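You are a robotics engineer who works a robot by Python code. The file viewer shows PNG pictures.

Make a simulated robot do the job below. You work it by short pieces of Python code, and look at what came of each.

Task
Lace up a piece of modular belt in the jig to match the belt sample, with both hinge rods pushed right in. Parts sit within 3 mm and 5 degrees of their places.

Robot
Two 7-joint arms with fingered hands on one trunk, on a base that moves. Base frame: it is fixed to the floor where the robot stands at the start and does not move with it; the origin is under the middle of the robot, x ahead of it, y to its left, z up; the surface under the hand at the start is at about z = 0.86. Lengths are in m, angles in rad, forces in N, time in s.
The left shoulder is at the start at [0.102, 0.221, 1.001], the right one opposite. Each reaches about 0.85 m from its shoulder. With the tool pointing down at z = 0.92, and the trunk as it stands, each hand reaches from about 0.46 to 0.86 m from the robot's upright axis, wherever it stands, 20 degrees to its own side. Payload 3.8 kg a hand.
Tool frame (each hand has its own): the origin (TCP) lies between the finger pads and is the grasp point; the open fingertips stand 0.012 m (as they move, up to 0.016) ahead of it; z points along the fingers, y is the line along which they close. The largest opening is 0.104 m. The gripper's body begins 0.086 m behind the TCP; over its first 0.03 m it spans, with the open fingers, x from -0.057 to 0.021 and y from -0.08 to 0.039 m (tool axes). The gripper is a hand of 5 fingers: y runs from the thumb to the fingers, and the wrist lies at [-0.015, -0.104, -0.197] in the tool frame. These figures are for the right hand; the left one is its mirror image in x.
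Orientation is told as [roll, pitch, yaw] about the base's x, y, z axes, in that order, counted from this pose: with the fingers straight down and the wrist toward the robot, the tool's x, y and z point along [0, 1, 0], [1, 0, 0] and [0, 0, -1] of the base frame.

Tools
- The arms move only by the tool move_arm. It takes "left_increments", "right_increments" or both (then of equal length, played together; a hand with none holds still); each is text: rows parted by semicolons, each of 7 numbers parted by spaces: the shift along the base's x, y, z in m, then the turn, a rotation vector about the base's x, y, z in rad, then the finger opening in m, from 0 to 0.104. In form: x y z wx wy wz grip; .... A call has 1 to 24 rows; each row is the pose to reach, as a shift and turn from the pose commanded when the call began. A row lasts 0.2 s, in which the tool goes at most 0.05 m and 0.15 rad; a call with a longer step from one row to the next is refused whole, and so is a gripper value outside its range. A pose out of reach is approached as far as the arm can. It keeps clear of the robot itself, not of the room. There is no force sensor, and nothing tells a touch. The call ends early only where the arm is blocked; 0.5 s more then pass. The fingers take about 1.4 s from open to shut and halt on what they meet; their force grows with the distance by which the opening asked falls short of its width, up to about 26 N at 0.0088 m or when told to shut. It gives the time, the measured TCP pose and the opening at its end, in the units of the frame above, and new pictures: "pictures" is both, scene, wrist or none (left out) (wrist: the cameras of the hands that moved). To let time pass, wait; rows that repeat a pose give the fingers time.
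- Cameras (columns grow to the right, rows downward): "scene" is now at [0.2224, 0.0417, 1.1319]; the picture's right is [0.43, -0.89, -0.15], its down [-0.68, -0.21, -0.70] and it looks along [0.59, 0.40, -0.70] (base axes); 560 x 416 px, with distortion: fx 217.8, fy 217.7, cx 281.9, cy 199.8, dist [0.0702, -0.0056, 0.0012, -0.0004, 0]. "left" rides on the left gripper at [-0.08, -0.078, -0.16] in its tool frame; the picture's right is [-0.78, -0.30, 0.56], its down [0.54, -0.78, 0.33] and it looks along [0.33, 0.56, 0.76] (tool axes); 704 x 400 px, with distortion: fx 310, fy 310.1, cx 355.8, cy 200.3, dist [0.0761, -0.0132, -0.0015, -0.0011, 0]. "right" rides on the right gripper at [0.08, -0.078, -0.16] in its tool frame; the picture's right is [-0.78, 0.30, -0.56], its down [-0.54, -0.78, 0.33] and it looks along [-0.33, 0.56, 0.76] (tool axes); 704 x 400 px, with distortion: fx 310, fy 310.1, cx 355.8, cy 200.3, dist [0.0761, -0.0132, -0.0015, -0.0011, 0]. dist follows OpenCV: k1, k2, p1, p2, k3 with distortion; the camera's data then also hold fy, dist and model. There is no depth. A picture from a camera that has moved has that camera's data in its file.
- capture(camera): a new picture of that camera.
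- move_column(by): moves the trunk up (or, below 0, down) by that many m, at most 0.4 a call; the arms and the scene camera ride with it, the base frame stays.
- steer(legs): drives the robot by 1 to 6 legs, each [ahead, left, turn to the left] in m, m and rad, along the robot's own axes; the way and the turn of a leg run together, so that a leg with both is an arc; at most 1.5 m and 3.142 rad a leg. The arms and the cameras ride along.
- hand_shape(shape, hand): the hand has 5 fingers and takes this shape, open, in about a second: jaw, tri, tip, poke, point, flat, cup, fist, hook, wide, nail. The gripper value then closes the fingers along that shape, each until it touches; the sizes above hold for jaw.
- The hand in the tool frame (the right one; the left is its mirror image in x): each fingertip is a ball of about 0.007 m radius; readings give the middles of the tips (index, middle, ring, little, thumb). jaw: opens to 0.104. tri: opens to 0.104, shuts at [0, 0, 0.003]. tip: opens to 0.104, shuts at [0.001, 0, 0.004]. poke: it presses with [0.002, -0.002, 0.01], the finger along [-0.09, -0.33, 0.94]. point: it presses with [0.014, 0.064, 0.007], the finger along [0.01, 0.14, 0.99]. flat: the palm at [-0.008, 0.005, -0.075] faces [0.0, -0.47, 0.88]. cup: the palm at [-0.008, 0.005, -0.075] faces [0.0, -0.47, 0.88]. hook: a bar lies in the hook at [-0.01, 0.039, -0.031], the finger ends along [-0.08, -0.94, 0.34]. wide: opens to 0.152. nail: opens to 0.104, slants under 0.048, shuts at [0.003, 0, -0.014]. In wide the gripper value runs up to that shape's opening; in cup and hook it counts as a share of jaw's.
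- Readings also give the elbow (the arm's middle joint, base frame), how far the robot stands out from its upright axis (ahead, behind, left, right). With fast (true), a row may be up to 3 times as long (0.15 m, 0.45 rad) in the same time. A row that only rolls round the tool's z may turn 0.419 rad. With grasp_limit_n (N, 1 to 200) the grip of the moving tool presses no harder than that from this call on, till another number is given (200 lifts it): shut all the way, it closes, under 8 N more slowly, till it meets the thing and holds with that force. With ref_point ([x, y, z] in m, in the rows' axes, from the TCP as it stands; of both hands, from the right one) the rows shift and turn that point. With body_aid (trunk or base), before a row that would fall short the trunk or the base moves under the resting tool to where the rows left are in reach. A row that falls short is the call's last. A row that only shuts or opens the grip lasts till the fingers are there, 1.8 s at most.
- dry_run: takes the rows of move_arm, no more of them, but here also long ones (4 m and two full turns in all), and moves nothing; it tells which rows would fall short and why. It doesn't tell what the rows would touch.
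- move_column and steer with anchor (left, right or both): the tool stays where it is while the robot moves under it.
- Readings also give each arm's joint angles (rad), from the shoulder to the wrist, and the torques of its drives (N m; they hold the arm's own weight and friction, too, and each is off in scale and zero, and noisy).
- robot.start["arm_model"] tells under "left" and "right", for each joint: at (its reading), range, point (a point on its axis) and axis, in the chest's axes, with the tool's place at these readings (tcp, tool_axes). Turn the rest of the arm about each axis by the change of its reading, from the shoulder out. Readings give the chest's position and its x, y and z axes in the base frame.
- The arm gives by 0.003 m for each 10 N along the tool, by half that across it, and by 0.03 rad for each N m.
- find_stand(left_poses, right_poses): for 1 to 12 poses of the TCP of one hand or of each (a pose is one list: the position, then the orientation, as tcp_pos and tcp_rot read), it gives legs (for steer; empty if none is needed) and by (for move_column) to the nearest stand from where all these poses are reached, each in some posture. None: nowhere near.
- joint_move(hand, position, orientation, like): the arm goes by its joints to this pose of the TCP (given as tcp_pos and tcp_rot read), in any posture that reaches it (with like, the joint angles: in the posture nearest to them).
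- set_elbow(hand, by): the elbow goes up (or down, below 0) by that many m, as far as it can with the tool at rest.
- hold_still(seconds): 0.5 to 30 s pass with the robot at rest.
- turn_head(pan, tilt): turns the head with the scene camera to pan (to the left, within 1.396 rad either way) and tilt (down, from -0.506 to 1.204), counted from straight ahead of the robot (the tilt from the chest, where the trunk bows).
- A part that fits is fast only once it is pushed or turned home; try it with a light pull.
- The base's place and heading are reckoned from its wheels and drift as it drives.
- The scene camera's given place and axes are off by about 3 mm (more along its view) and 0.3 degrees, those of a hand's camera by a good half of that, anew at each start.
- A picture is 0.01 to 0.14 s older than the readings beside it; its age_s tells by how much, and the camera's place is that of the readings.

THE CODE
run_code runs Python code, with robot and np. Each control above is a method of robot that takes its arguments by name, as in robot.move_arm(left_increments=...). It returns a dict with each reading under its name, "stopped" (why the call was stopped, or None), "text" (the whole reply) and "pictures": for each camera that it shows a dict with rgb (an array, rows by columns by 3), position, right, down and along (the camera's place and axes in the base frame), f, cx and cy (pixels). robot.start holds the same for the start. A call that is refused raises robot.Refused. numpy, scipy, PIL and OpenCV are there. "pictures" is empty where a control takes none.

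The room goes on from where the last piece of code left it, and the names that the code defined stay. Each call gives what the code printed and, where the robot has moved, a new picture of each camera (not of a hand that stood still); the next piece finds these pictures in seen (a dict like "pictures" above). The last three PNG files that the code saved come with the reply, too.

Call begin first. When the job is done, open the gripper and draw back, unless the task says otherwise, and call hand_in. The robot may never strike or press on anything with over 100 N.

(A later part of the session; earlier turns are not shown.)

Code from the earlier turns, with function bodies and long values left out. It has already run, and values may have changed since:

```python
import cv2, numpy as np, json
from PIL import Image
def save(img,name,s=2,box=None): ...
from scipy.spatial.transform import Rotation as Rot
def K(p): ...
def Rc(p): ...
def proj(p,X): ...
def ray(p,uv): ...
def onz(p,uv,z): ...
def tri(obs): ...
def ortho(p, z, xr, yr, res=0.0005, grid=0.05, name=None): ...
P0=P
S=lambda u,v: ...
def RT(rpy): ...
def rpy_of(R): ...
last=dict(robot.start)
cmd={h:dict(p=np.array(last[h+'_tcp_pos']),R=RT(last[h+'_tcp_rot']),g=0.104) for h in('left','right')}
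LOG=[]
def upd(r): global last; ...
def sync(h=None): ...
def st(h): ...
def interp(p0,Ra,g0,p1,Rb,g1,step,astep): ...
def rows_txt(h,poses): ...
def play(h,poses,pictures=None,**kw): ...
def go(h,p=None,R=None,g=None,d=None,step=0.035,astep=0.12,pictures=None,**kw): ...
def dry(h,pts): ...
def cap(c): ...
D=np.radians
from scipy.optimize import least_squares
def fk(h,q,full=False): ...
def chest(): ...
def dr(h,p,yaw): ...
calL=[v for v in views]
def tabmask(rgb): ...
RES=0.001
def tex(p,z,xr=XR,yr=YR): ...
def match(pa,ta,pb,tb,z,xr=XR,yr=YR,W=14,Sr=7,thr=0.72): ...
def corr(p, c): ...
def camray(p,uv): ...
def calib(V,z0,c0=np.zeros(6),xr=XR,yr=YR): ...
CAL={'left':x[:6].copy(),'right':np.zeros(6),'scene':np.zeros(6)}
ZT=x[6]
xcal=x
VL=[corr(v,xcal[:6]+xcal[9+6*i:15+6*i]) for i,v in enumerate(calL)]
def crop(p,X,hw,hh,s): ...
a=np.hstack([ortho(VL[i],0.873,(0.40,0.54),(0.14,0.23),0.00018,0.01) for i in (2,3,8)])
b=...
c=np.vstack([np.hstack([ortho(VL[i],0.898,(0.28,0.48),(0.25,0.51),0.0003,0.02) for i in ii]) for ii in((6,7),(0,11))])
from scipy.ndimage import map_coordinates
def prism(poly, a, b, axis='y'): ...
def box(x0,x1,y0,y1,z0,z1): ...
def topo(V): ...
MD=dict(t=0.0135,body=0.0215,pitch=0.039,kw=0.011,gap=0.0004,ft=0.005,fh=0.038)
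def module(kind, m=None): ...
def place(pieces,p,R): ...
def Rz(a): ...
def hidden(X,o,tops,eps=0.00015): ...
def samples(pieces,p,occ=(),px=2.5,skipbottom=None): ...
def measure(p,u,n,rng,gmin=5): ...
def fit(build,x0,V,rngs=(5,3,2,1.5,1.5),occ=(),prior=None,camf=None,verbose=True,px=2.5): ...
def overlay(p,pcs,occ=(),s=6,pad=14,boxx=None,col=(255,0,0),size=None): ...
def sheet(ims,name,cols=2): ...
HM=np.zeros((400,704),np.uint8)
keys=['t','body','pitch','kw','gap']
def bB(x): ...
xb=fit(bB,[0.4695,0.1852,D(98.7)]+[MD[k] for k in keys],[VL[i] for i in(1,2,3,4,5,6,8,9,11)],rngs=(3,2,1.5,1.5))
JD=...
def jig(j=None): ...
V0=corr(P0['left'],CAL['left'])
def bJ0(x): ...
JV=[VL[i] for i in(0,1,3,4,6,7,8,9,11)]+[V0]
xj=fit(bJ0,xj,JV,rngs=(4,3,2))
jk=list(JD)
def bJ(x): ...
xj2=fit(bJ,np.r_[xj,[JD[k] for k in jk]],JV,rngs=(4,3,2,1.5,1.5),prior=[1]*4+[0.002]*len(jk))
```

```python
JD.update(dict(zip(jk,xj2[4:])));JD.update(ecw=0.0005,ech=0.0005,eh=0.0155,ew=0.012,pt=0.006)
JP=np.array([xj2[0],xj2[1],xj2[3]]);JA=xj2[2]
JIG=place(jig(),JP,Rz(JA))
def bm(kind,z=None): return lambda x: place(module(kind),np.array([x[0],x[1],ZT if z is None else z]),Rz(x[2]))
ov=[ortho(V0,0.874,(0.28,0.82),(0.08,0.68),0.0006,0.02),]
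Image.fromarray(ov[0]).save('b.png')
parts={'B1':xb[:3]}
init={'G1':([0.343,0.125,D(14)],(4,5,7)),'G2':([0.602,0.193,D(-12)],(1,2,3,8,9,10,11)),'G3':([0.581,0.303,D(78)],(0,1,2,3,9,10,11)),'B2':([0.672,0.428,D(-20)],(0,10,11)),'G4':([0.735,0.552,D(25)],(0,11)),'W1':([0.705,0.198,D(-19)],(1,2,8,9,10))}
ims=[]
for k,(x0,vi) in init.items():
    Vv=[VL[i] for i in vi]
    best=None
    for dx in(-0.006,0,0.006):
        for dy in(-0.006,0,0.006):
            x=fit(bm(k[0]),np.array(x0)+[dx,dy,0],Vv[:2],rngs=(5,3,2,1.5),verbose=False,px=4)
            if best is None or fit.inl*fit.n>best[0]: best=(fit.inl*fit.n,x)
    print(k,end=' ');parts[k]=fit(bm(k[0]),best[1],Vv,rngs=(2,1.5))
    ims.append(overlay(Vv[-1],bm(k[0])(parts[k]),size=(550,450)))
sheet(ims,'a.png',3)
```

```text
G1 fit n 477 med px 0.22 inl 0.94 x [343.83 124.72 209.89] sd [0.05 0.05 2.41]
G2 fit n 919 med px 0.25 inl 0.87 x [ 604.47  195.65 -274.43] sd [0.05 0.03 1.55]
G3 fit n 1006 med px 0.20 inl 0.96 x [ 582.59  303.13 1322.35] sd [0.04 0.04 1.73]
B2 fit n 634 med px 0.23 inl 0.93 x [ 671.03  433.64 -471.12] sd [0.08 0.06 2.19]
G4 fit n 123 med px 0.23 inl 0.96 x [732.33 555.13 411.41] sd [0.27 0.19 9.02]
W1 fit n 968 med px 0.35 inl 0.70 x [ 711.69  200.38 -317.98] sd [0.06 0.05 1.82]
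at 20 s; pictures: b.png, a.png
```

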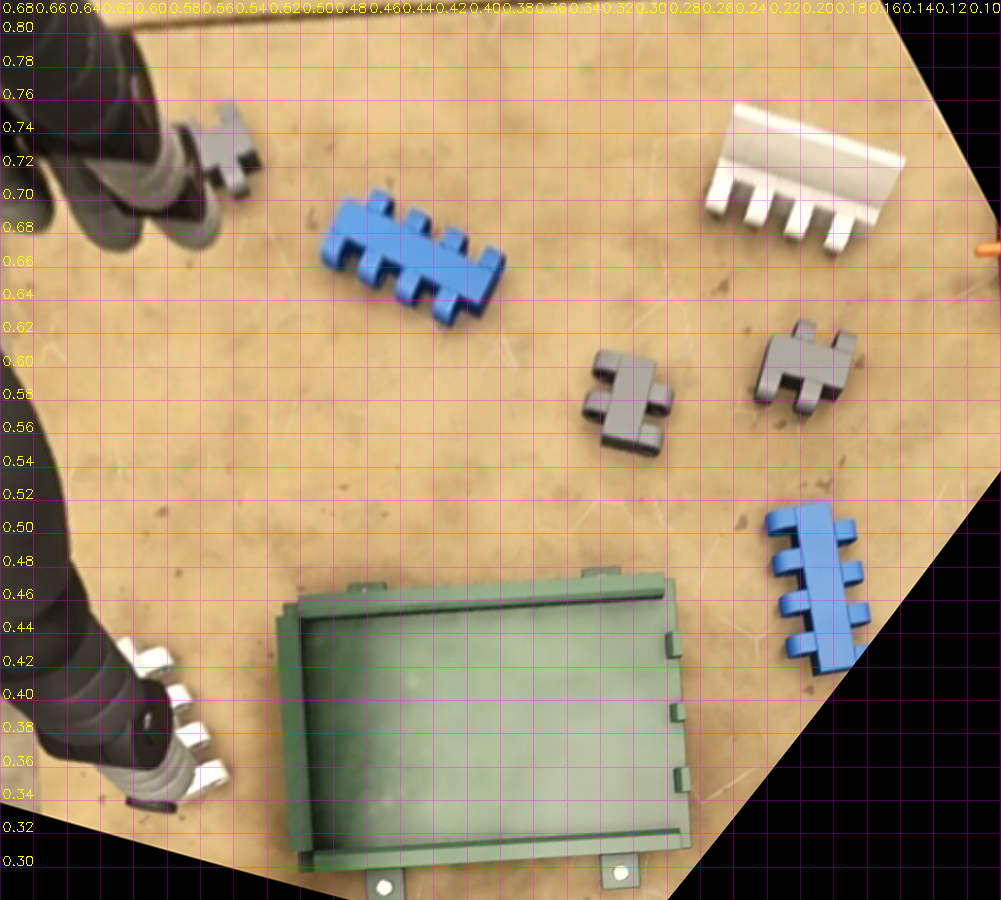

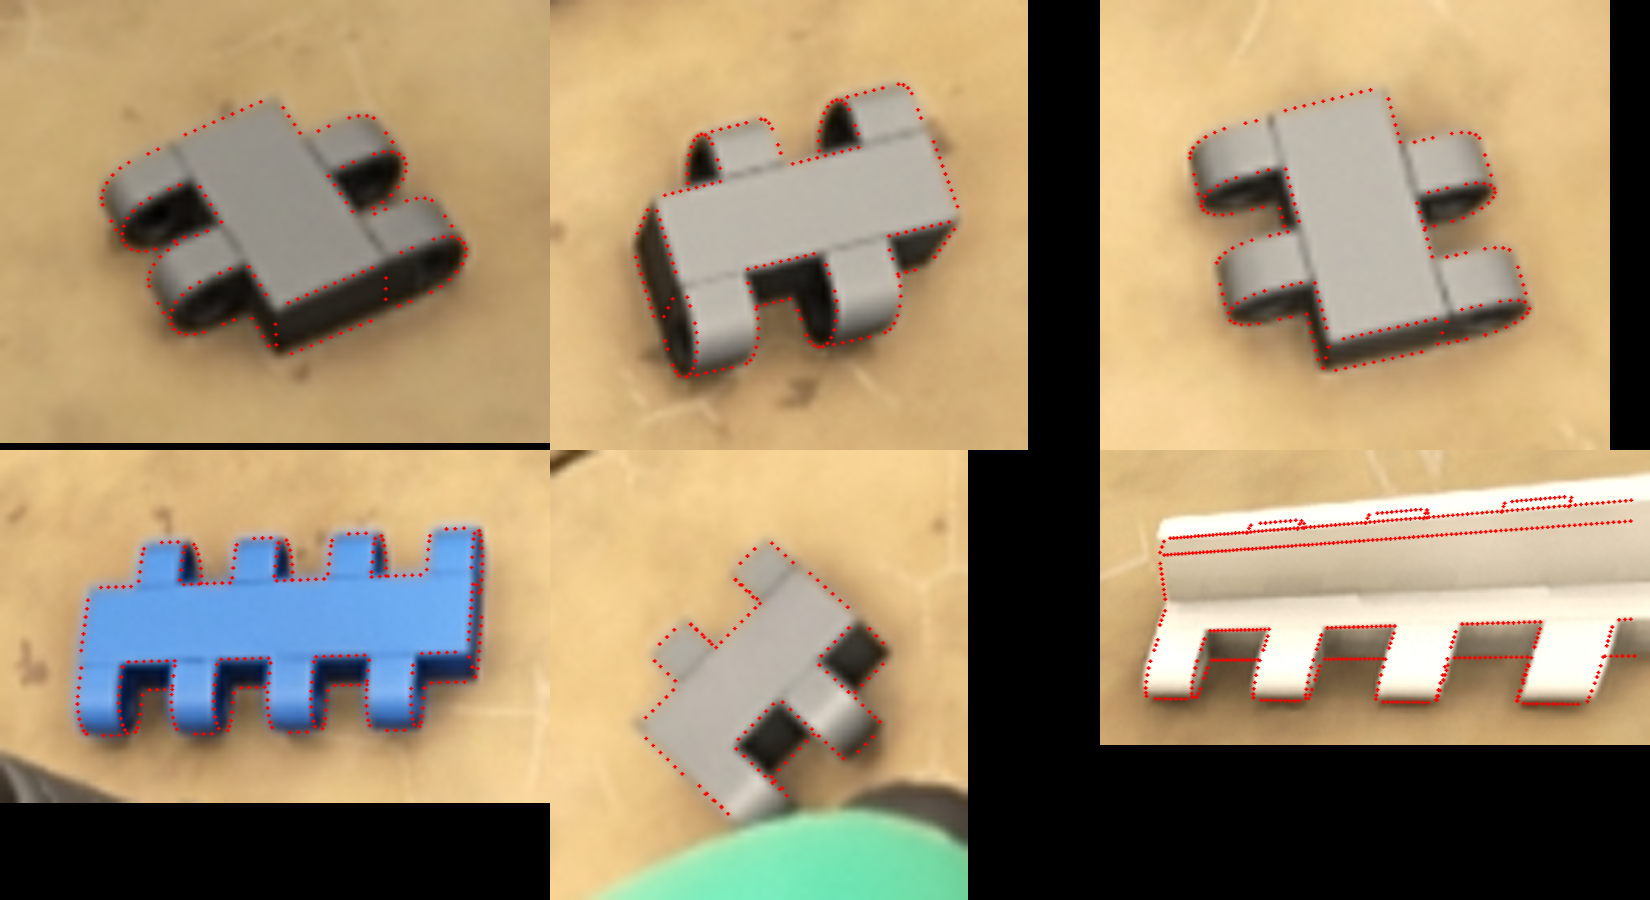

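```python
def bW(x):
    m=dict(MD);m.update(ft=x[3],fh=x[4]);pc=module('W',m);pc[-1]=pc[-1]+[x[5],0,0];return place(pc,np.array([x[0],x[1],ZT]),Rz(x[2]))
xw=fit(bW,np.r_[parts['W1'],0.005,0.044,0],[VL[i] for i in(1,2,3,8,9,10,11)],rngs=(4,3,2,1.5))
MD.update(ft=xw[3],fh=xw[4]);parts['W1']=xw[:3]
sheet([overlay(VL[i],bW(xw),size=(800,450)) for i in(2,3,9,10)],'a.png')
go('left',p=[0.50,0.36,1.03],R=[0,0,0])
ims=[]
for sh in('jaw','tri','tip','nail'):
    upd(robot.hand_shape(shape=sh,hand='left'));cmd['left']['g']=0.104
    for g in(0.065,0.05,0.02,0.005):
        r=go('left',g=g,pictures='wrist');print(sh,g,last['left_opening'],(np.array(last['left_fingertips'])*1000).round(1).tolist())
        if g==0.05: ims.append(r['pictures']['left']['rgb'])
sheet(ims,'b.png')
st('left')
```

```text
fit n 1390 med px 0.22 inl 0.80 x [ 711.78  200.34 -320.03    6.41   44.17    0.57] sd [0.06 0.05 1.18 0.07 0.21 0.19]
jaw 0.065 0.0663 [[-5.9, 39.7, 4.8], [11.1, 40.1, 3.9], [26.5, 40.1, -0.5], [42.5, 42.6, -12.5], [0.2, -40.3, 3.3]]
jaw 0.05 0.0487 [[-6.2, 32.5, 3.9], [10.6, 32.4, 3.7], [27.0, 32.6, 0.1], [43.1, 35.4, -12.6], [0.3, -32.1, 2.8]]
jaw 0.02 0.0184 [[-5.6, 16.4, 3.5], [11.1, 16.5, 4.4], [26.8, 18.2, 0.2], [41.9, 19.6, -12.4], [0.0, -15.2, 2.3]]
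jaw 0.005 0.0035 [[-6.2, 10.1, 3.8], [11.5, 8.7, 3.9], [27.0, 10.1, 0.3], [42.5, 12.4, -12.4], [0.8, -10.1, 3.2]]
tri 0.065 0.0651 [[-8.5, 40.1, 3.5], [9.6, 39.6, 4.0], [24.8, -7.0, -55.5], [36.6, -7.8, -62.5], [0.2, -39.9, 2.6]]
tri 0.05 0.0489 [[-7.6, 31.9, 4.1], [8.7, 32.3, 4.2], [24.8, -7.0, -55.5], [37.4, -7.7, -62.2], [0.4, -33.5, 3.1]]
tri 0.02 0.02 [[-7.9, 17.1, 3.5], [8.8, 17.5, 3.3], [24.8, -7.0, -55.5], [37.4, -7.7, -62.2], [0.2, -17.9, 3.3]]
tri 0.005 0.0038 [[-7.9, 8.5, 4.5], [9.1, 8.2, 4.3], [24.1, -6.6, -56.0], [35.9, -8.8, -61.9], [-0.2, -7.8, 2.2]]
tip 0.065 0.0654 [[-0.8, 38.1, 3.4], [9.7, -4.4, -48.4], [25.3, -6.9, -55.6], [36.0, -8.2, -61.7], [0.0, -39.5, 2.9]]
tip 0.05 0.0477 [[0.1, 31.1, 3.6], [8.9, -4.3, -46.6], [24.7, -7.2, -55.0], [37.1, -8.4, -60.6], [0.4, -32.8, 2.9]]
tip 0.02 0.02 [[-0.4, 15.7, 4.0], [9.5, -2.3, -47.3], [24.7, -7.2, -55.0], [36.1, -8.7, -61.7], [0.1, -18.4, 3.4]]
tip 0.005 0.0077 [[-0.9, 6.1, 3.6], [9.5, -4.0, -47.5], [25.5, -6.7, -55.6], [36.1, -8.7, -61.7], [-0.7, -7.2, 2.0]]
nail 0.065 0.0649 [[-0.8, 39.0, -1.0], [9.1, -4.1, -47.0], [26.1, -7.1, -54.5], [37.5, -8.5, -60.7], [2.0, -39.4, -2.1]]
nail 0.05 0.0524 [[-0.7, 29.0, -12.2], [8.7, -4.2, -47.6], [25.7, -7.8, -55.5], [35.7, -8.3, -61.8], [-0.1, -31.4, -10.8]]
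nail 0.02 0.02 [[-3.6, 17.1, -13.6], [8.7, -4.2, -47.6], [25.7, -7.8, -55.5], [35.7, -8.3, -61.8], [-2.6, -18.3, -15.2]]
nail 0.005 0.0048 [[-4.1, 9.2, -14.1], [9.5, -4.8, -47.0], [25.0, -7.1, -55.2], [35.9, -7.9, -60.8], [-3.4, -10.7, -15.1]]
left pos [0.5005 0.3586 1.0304] rot [-0.001 -0.002  0.001] open 0.0048 | err mm [ 0.5 -1.4  0.4] rot err [-0.001 -0.002  0.001] t 47.1
at 47 s; pictures: scene, left, a.png, b.png
```

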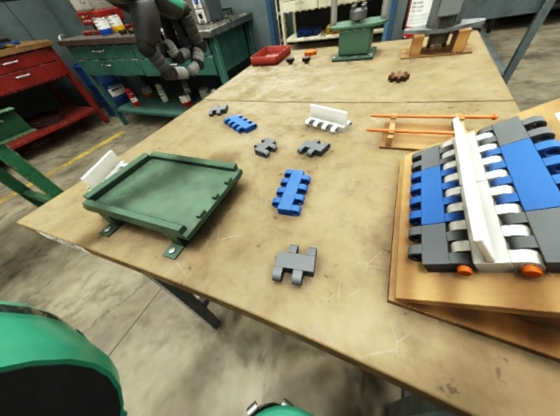

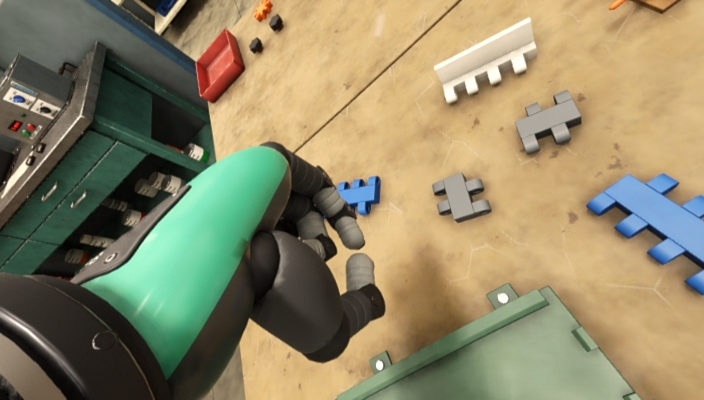

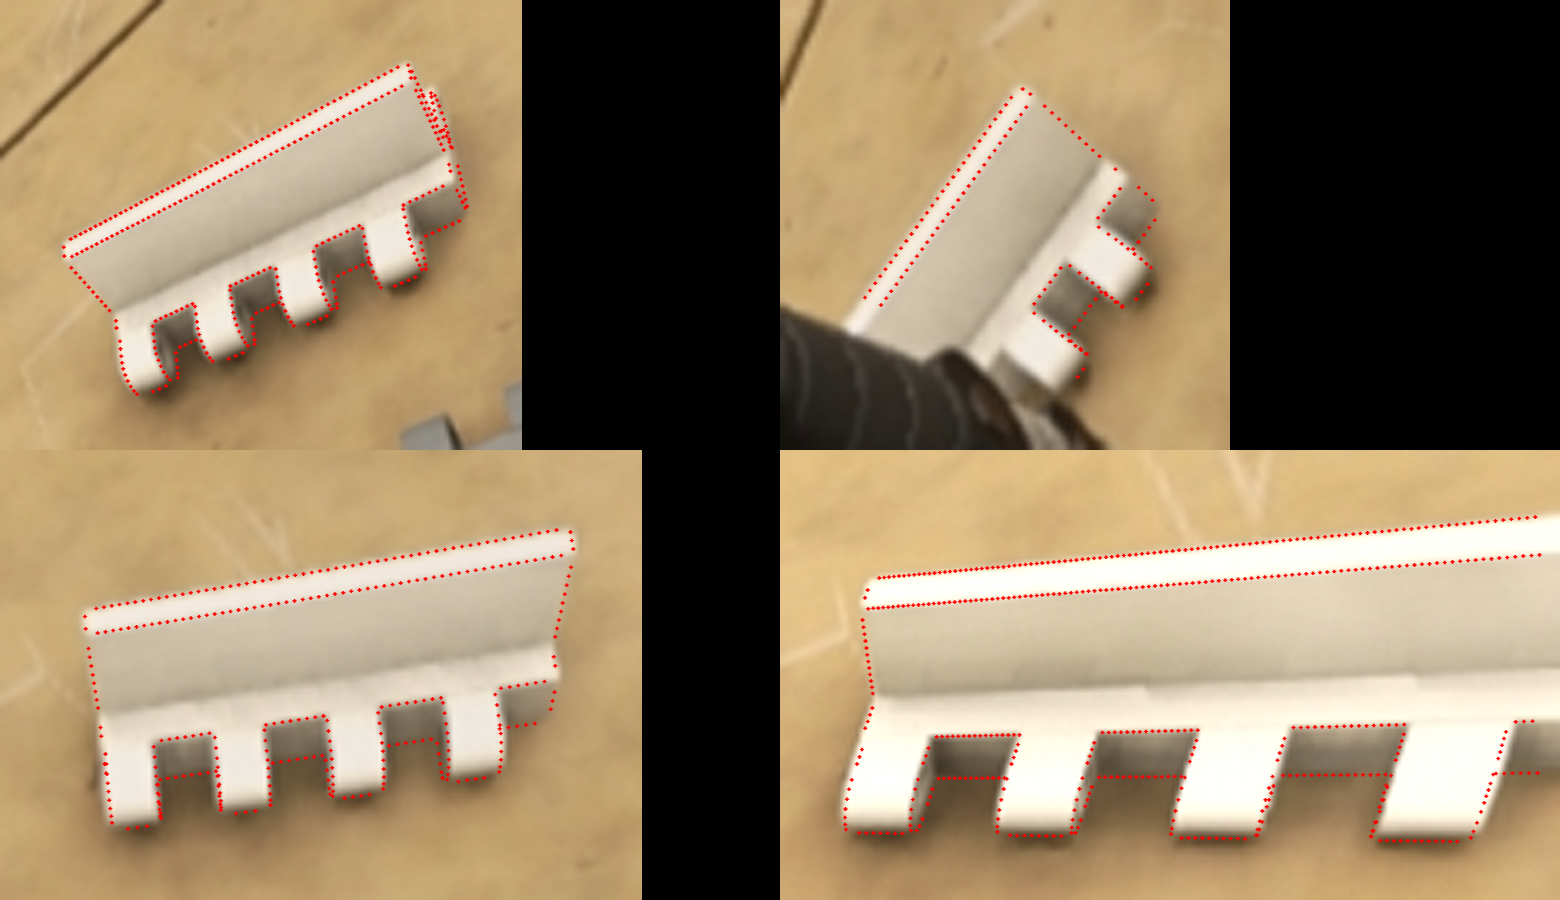

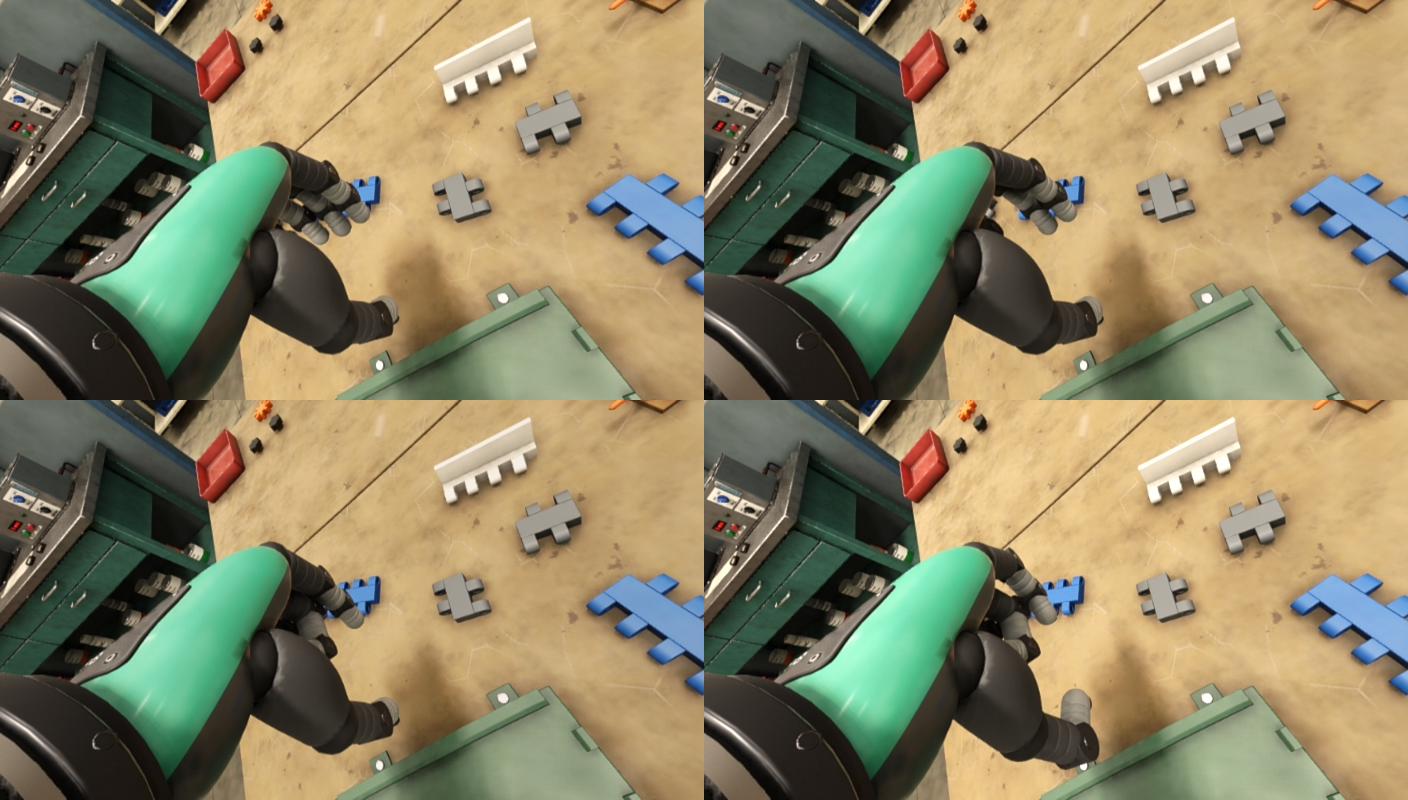

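```python
MD.update(ft=0.0062,fh=0.0442)
MXR=(0.24,0.86);MYR=(-0.05,0.72)
def addmap(p):
    global MAPS,MAPW
    hp,m=tex(p,ZT,MXR,MYR)
    xs=np.arange(MXR[1],MXR[0],-RES);ys=np.arange(MYR[1],MYR[0],-RES);X,Y=np.meshgrid(xs,ys,indexing='ij')
    d2=(X-p['position'][0])**2+(Y-p['position'][1])**2+(ZT-p['position'][2])**2
    w=cv2.GaussianBlur(cv2.erode(m,np.ones((5,5))),(0,0),3)*m*(0.09/d2)**3
    MAPS=MAPS+hp*w;MAPW=MAPW+w
MAPS=0;MAPW=0
for v in VL: addmap(v)
def getmap(): return (MAPS/(MAPW+1e-9)).astype(np.float32),(MAPW>0.01).astype(np.float32)
def handmask(p):
    h=p['cam'];H,W=p['rgb'].shape[:2];m=np.zeros((H,W),np.uint8)
    if h=='scene': return m
    fl=(lambda a:np.array(a,float)) if h=='left' else (lambda a:np.array(a,float)*[-1,1]+[711.6,0])
    tips=proj(LOG[p['id']],p[h+'_p']+p[h+'_tips']@p[h+'_R'].T)
    cv2.fillPoly(m,[fl([(0,268),(70,268),(150,205),(215,155),(268,138),(295,150),(300,222),(335,250),(358,310),(345,358),(310,358),(255,320),(205,400),(0,400)]).astype(np.int32)],1)
    an=np.linspace(0,6.28,16);ci=np.c_[np.cos(an),np.sin(an)];sg=1 if h=='left' else -1
    def hull(*a): cv2.fillConvexPoly(m,cv2.convexHull(np.vstack(a).astype(np.int32)),1)
    hull(tips[4]+ci*17,tips[4]+[-8*sg,6]+ci*20,fl([(345,295),(335,355)]))
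    hull(tips[0]+ci*14,tips[0]+[-18*sg,-18]+ci*17,fl([(268,140),(290,200),(320,160)]))
    for i in(1,2,3): hull(tips[i]+ci*13,fl([(280,160),(280,215)]))
    return m
GOFF=dict(R=np.eye(3),t=np.zeros(3))   # reckoned frame -> map frame
def tomap(p):
    q=corr(p,CAL[p['cam']]);q['position']=GOFF['R']@q['position']+GOFF['t']
    for k in('right','down','along'): q[k]=GOFF['R']@q[k]
    q['mask']=handmask(p);return q
def loc(p,occ=(),usejig=True,sig=(0.0008,0.0015),verbose=True,Sr=6):
    q=tomap(p);mp=getmap();c=np.zeros(6)
    mt=match(q,mp,q,tex(q,ZT,MXR,MYR),ZT,MXR,MYR,Sr=Sr,thr=0.65)
    Xw=onz(q,mt[:,:2],ZT) if len(mt) else np.zeros((0,3));U=mt[:,2:]
    sg=np.array([sig[0]]*3+[sig[1]]*3)
    def rt(c): return (proj(corr(q,c),Xw)-U).ravel()*0.7 if len(Xw) else np.zeros(0)
    c=least_squares(lambda c:np.r_[rt(c),c/sg*0.5],c,loss='cauchy',f_scale=1.0,x_scale=1e-3).x
    ne=0;VV=np.vstack(JIG)
    for rng in((2.5,1.5) if usejig else ()):
        s=samples(JIG,corr(q,c),occ,px=6)
        if s is None: break
        A,B,t,u,n=s;dd,ok,w=measure(q,u,n,rng);X=(VV[A]*(1-t)+VV[B]*t)[ok];uu=(u+n*dd[:,None])[ok];n=n[ok];w=np.sqrt(w[ok]);ne=len(X)
        if ne==0: break
        c=least_squares(lambda c:np.r_[rt(c),((proj(corr(q,c),X)-uu)*n).sum(1)*w*0.5,c/sg*0.5],c,loss='cauchy',f_scale=0.4,x_scale=1e-3).x
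    o=corr(q,c);h=p['cam']
    if h!='scene':
        q0=corr(p,CAL[h]);dR=Rc(o).T@Rc(q0)
        o['hp']=o['position']+dR@(p[h+'_p']-q0['position']);o['hR']=dR@p[h+'_R']
    if verbose:
        print('loc id',p['id'],'patches',len(mt),'edges',ne,'res px %.2f'%(np.median(abs(rt(c)))/0.7 if len(mt) else -1),'c',np.round(c*1000,1),end=' ')
        if h!='scene':
            print('hand',np.round(o['hp']*1000,1),np.round(rpy_of(o['hR']),4),'vs cmd mm',np.round((o['hp']-(GOFF['R']@cmd[h]['p']+GOFF['t']))*1000,1))
        else: print()
    return o
mp=getmap();Image.fromarray(np.clip(128+mp[0]*1500,0,255).astype(np.uint8)).save('b.png')
upd(robot.hand_shape(shape='tri',hand='left'));cmd['left']['g']=0.104
def mpt(x,l): return np.array([x[0],x[1],0])+Rz(x[2])@np.array([l[0],l[1],0])+[0,0,l[2]]
g=parts['G2']
r=go('left',p=mpt(g,[0,-0.00625,ZT+0.05]),R=[0,0,g[2]],g=0.07,pictures='wrist');st('left')
v=loc(r['pictures']['left']);v2=loc(cap('left'))
x=fit(bm('G'),g,[v2],rngs=(2,1.5));print(g*1000)
save(v['rgb'],'a.png',3,(200,100,600,400))
```

```text
left pos [0.6029 0.188  0.9101] rot [-0.005  0.    -0.274] open 0.0686 | err mm [ 0.1 -1.6  0.9] rot err [-0.005  0.001  0.   ] t 50.4
loc id 29 patches 86 edges 0 res px 0.10 c [ 0.1 -1.1  0.2 -0.3  0.4 -0.8] hand [603.5 187.1 910.2] [-0.0057  0.0002 -0.2734] vs cmd mm [ 0.7 -2.5  1. ]
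loc id 30 patches 86 edges 0 res px 0.09 c [ 0.2 -1.   0.2 -0.2  0.3 -0.9] hand [603.5 187.1 910.1] [-0.0057  0.     -0.2733] vs cmd mm [ 0.7 -2.5  0.9]
fit n 143 med px 0.20 inl 0.92 x [ 604.44  195.48 -274.26] sd [0.1  0.07 3.99]
[ 604.4695  195.6498 -274.4308]
at 50 s; pictures: scene, left, b.png, a.png
```

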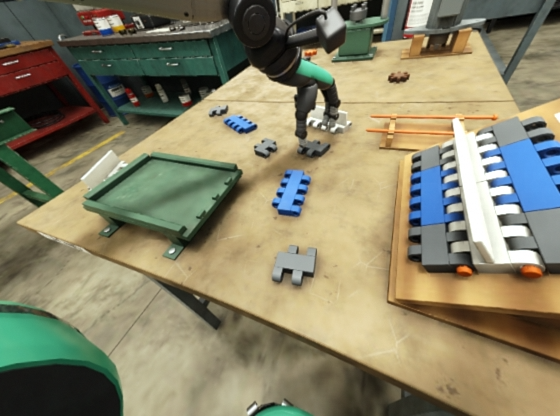

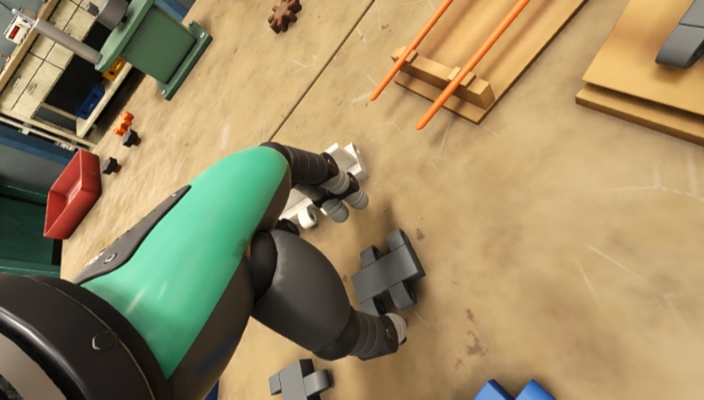

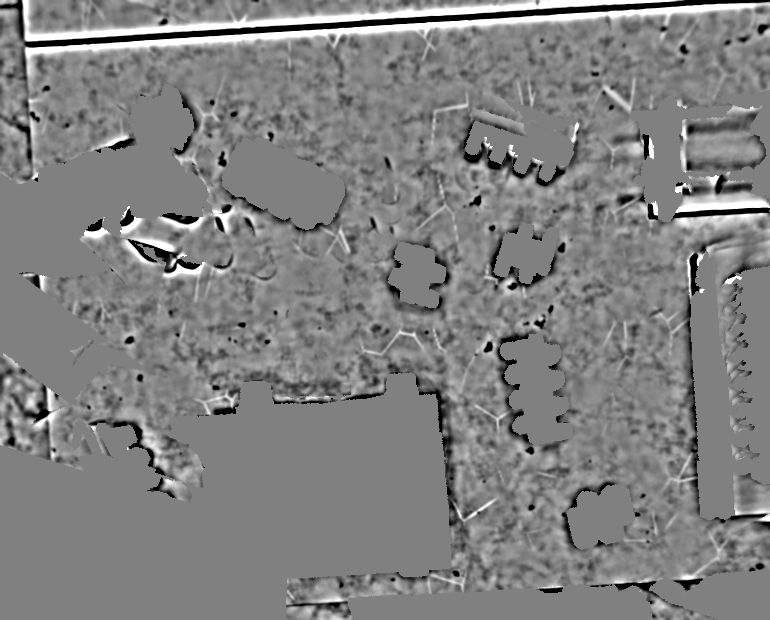

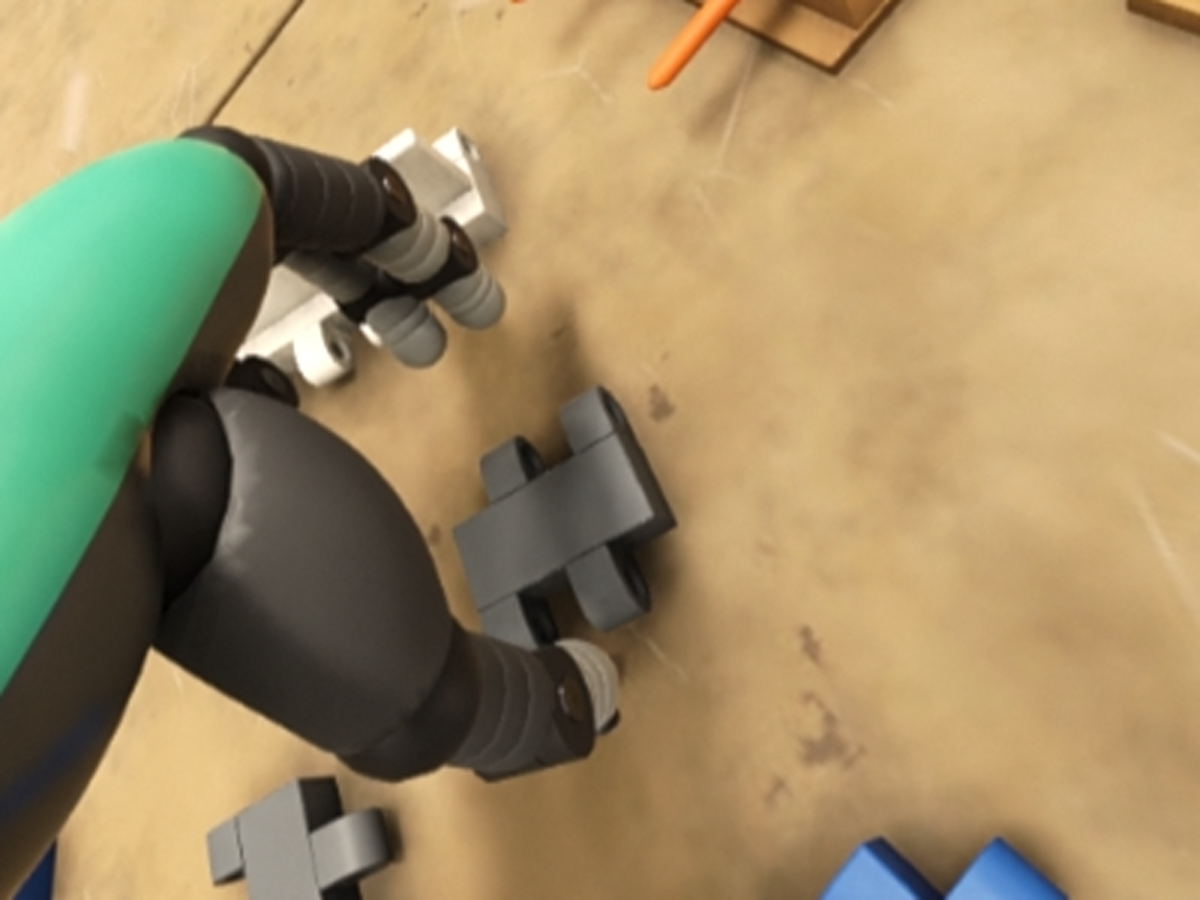

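```python
def tipsW(v,h=None):
    h=h or v['cam'];return v['hp']+v[h+'_tips']@v['hR'].T
def drawtips(v,im,box,s):
    for X in tipsW(v)[[0,1,4]]:
        u=proj(v,X)[0];rr=0.007*v['f']/((X-v['position'])@v['along'])
        cv2.circle(im,(int((u[0]-box[0]+.5)*s),int((u[1]-box[1]+.5)*s)),int(rr*s),(0,255,255),1,cv2.LINE_AA)
    return im
CUR={}
def look(h,occ=(),verbose=True,**kw):
    CUR[h]=loc(cap(h),occ,verbose=verbose,**kw);CUR[h+'_cmd']={k:np.copy(v) for k,v in cmd[h].items()};return CUR[h]
def tocmd(h,p,R):
    # command that should bring the hand to map pose p,R, from the last look
    v=CUR[h];c=CUR[h+'_cmd'];G=GOFF['R']
    return c['p']+G.T@(np.array(p)-v['hp']),G.T@R@v['hR'].T@G@c['R']
def gow(h,p,R,**kw):
    R=RT(R) if np.ndim(R)==1 else R
    pc,Rcmd=tocmd(h,p,R);return go(h,p=pc,R=Rcmd,**kw)
def servo(h,p,R,tol=0.0005,atol=0.004,n=3,occ=(),**kw):
    R=RT(R) if np.ndim(R)==1 else R
    for i in range(n):
        r=gow(h,p,R,**kw);v=look(h,occ,verbose=False)
        e=v['hp']-p;er=Rot.from_matrix(v['hR']@R.T).as_rotvec()
        print(' servo err mm',np.round(e*1000,1),'rot',np.round(er,4))
        if r.get('stopped') or (np.abs(e).max()<tol and np.abs(er).max()<atol): break
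    return v
look('left')
servo('left',mpt(g,[0,-0.00625,ZT+0.032]),[0,0,g[2]])
v=servo('left',mpt(g,[0,-0.00625,ZT+0.0128]),[0,0,g[2]],step=0.01)
bx=(280,150,480,370)
Image.fromarray(drawtips(v,overlay(v,bm('G')(g),boxx=bx,s=5),bx,5)).save('a.png')
print((tipsW(v)-mpt(g,[0,0,ZT]))@Rz(g[2])*1000)
```

```text
loc id 31 patches 86 edges 0 res px 0.10 c [ 0.1 -1.1  0.2 -0.3  0.4 -0.9] hand [603.5 187.1 910.2] [-0.0057  0.0002 -0.2733] vs cmd mm [ 0.7 -2.5  0.9]
 servo err mm [-2.   2.   1.1] rot [ 0.008  -0.0052  0.0024]
 servo err mm [ 0.7 -0.7 -0.3] rot [-0.0059  0.001   0.0007]
 servo err mm [-0.1 -1.1 -0.8] rot [ 0.0004  0.0014 -0.004 ]
 servo err mm [-0.6  1.3  0.5] rot [-0.0001  0.0004 -0.0038]
 servo err mm [ 1.8 -1.  -2.2] rot [ 0.0001 -0.0029  0.0027]
 servo err mm [-0.6 -0.3  0.5] rot [-0.0005  0.0003  0.0021]
[[ 41.7794 -15.3065   9.2604]
 [ 42.4425   2.2953   9.9498]
 [ -7.6838  18.3252  68.4465]
 [ -8.5063  29.4273  74.7399]
 [-43.5397  -6.2854   9.6658]]
at 55 s; pictures: scene, left, a.png
```

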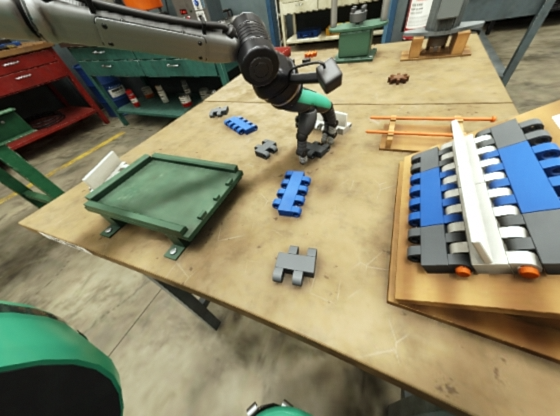

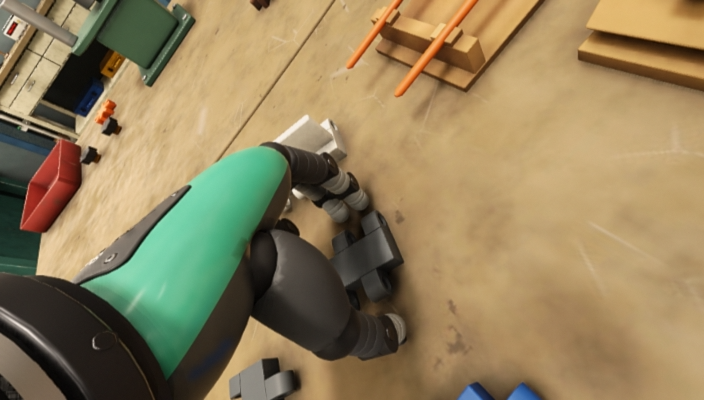

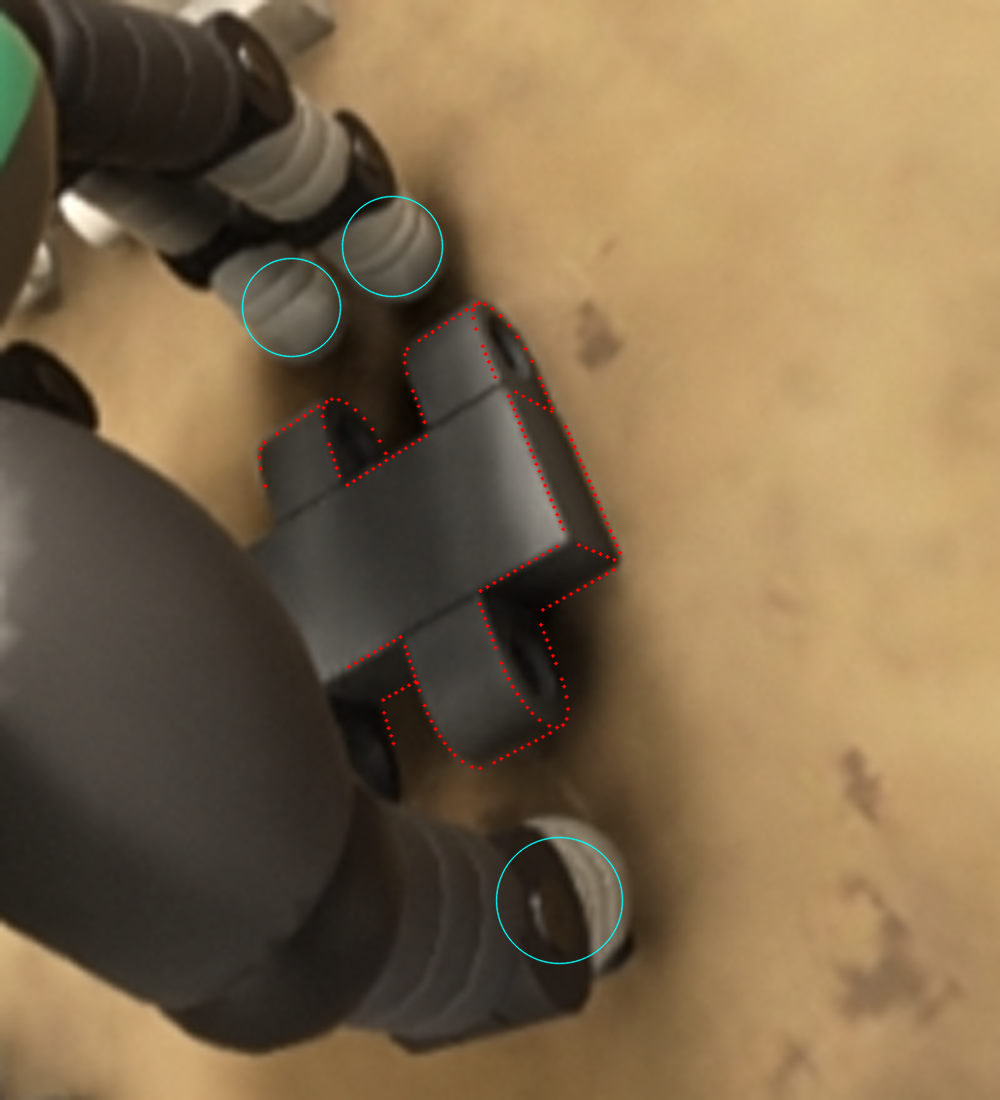

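```python
go('left',d=[0,0,-0.001],g=0.06)
r=go('left',g=0.0,grasp_limit_n=8);st('left');print(np.array(last['left_fingertips'])*1000)
v=look('left');xg=fit(bm('G'),g,[v],rngs=(4,2,1.5))
print((tipsW(v)-mpt(xg,[0,0,ZT]))@Rz(xg[2])*1000)
i1=drawtips(v,overlay(v,bm('G')(xg),boxx=bx,s=4),bx,4)
HELD={}
def sethold(h,kind,v,p,R): HELD[h]=dict(kind=kind,p=v['hR'].T@(np.array(p)-v['hp']),R=v['hR'].T@R)
def heldpose(h,v): return v['hp']+v['hR']@HELD[h]['p'],v['hR']@HELD[h]['R']
def refit_held(h,v,occ=(),prior=(0.002,0.002,0.0007,0.03,0.03,0.04),rngs=(3,2,1.5),verbose=True):
    p,R=heldpose(h,v);k=HELD[h]['kind'];c=np.array([0,0,0.0074])
    def pr(x):
        Rn=R@Rot.from_rotvec(x[3:]).as_matrix();return p+R@c+R@x[:3]-Rn@c,Rn
    x=fit(lambda x:place(module(k),*pr(x)),np.zeros(6),[v],rngs=rngs,prior=prior,occ=occ,verbose=verbose,px=2)
    sethold(h,k,v,*pr(x));return pr(x)
sethold('left','G',v,mpt(xg,[0,0,ZT]),Rz(xg[2]))
go('left',d=[0,0,0.02],step=0.007);v=look('left');st('left')
p,R=refit_held('left',v);print(p,Rot.from_matrix(R).as_euler('xyz'))
sheet([i1,drawtips(v,overlay(v,place(module('G'),p,R),boxx=bx,s=4),bx,4)],'a.png')
```

```text
left pos [0.6036 0.1899 0.8713] rot [ 0.     0.    -0.273] open 0.0484 | err mm [ 1.3 -1.7 -0.5] rot err [-0.003 -0.004  0.001] t 56.7
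[[ -7.6  30.8   3.1]
 [  9.2  31.8   4.4]
 [ 24.4  -7.3 -60.7]
 [ 35.6  -7.1 -65.3]
 [ -0.2 -31.9   2.7]]
loc id 38 patches 74 edges 0 res px 0.10 c [-1.3 -0.2  0.7  0.3 -0.8 -0.2] hand [604.9 190.8 871.7] [ 0.0004 -0.0007 -0.2728] vs cmd mm [ 2.5 -0.8 -0.1]
fit n 89 med px 0.26 inl 0.78 x [ 604.1   195.78 -282.65] sd [0.15 0.08 6.14]
[[ 33.015  -11.845    9.3543]
 [ 33.8501   4.9646   8.0623]
 [ -5.4449  19.7494  73.1405]
 [ -5.3588  30.9488  77.7455]
 [-29.7552  -5.0643   9.712 ]]
loc id 39 patches 78 edges 0 res px 0.11 c [ 0.6  1.1 -0.7 -1.   0.4 -1. ] hand [602.8 191.9 892.5] [-0.0006  0.0007 -0.2718] vs cmd mm [0.5 0.3 0.7]
left pos [0.6044 0.1916 0.8928] rot [ 0.     0.    -0.273] open 0.0478 | err mm [2.1 0.  1. ] rot err [-0.003 -0.004  0.001] t 57.7
fit n 119 med px 0.15 inl 0.92 x [  2.06  -0.14  -0.43  23.39 -15.34   5.6 ] sd [ 0.36  0.34  0.75  8.21 10.75  4.59]
[0.6041 0.1963 0.8796] [ 0.0224 -0.014  -0.2762]
at 58 s; pictures: scene, left, a.png
```

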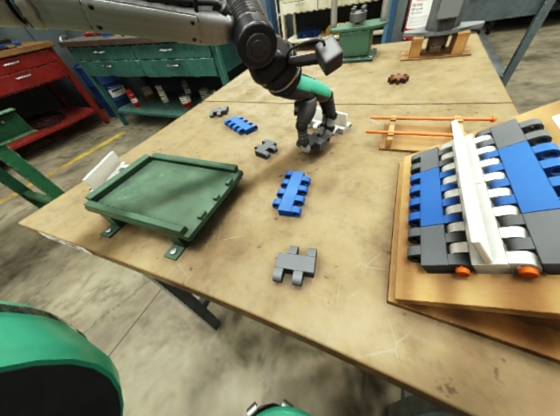

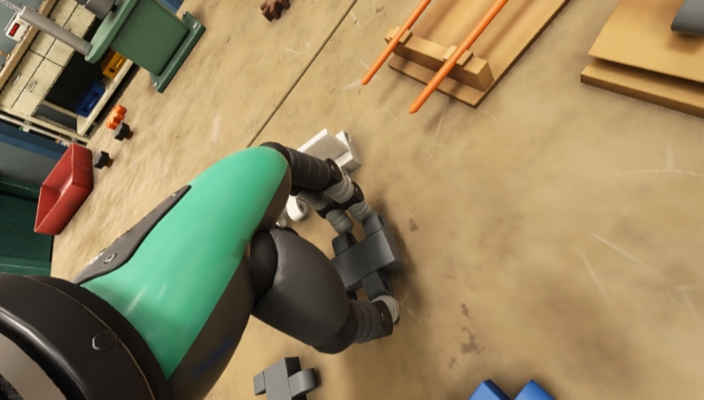

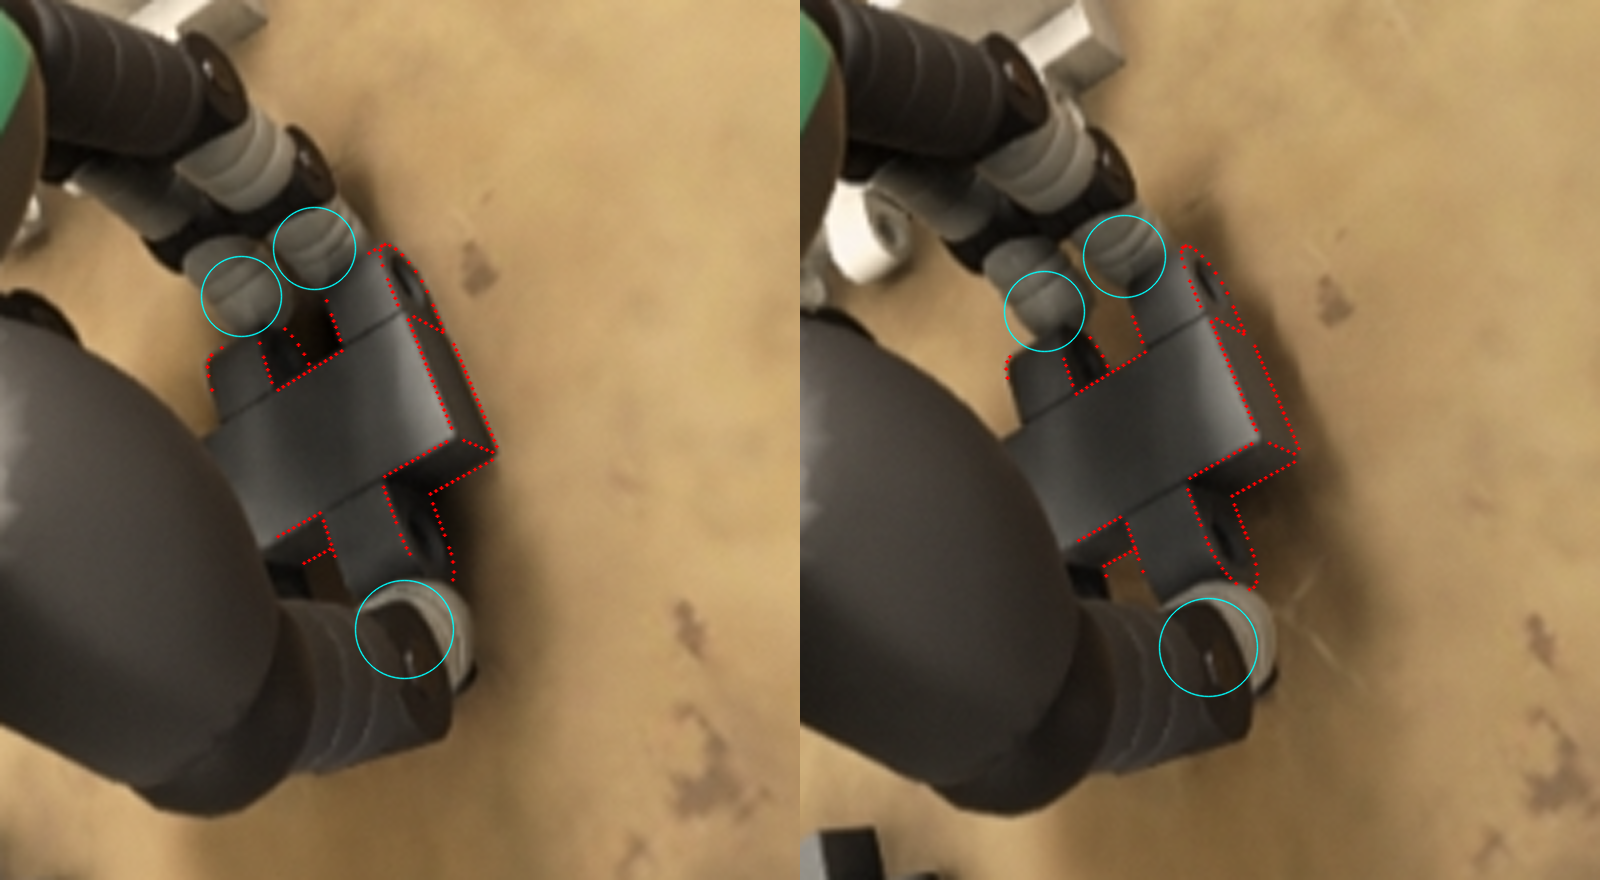

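```python
def mount(h):
    L=[p for p in LOG if p['cam']==h]
    T=np.array([p[h+'_R'].T@(p['position']-p[h+'_p']) for p in L]);Rm=Rot.from_matrix([p[h+'_R'].T@Rc(p).T for p in L])
    return T,Rm
T,Rm=mount('left');print(np.round(T*1000,1)[::2]);print(T.mean(0),T.std(0),(Rm*Rm.mean().inv()).as_rotvec().std(0))
```

```text
[[ -79.3  -78.8 -159.7]
 [ -79.4  -78.9 -158.8]
 [ -78.9  -78.5 -158.5]
 [ -80.8  -77.8 -158.7]
 [ -81.2  -77.5 -160.9]
 [ -81.   -79.3 -160.6]
 [ -79.7  -76.9 -159.4]
 [ -79.7  -76.9 -159.4]
 [ -79.7  -76.9 -159.4]
 [ -79.7  -76.9 -159.4]
 [ -79.7  -76.9 -159.4]
 [ -79.7  -76.9 -159.4]
 [ -79.7  -76.9 -159.4]
 [ -79.7  -76.9 -159.4]
 [ -79.8  -79.  -158.8]
 [ -79.8  -79.  -158.8]
 [ -80.2  -77.6 -158.1]
 [ -80.   -76.5 -159. ]
 [ -80.1  -78.1 -159.6]
 [ -81.8  -77.4 -159.1]]
[-0.08   -0.0776 -0.1593] [0.0008 0.0009 0.0008] [0.001  0.0019 0.0014]
at 58 s; pictures: none, as the robot has not moved
```

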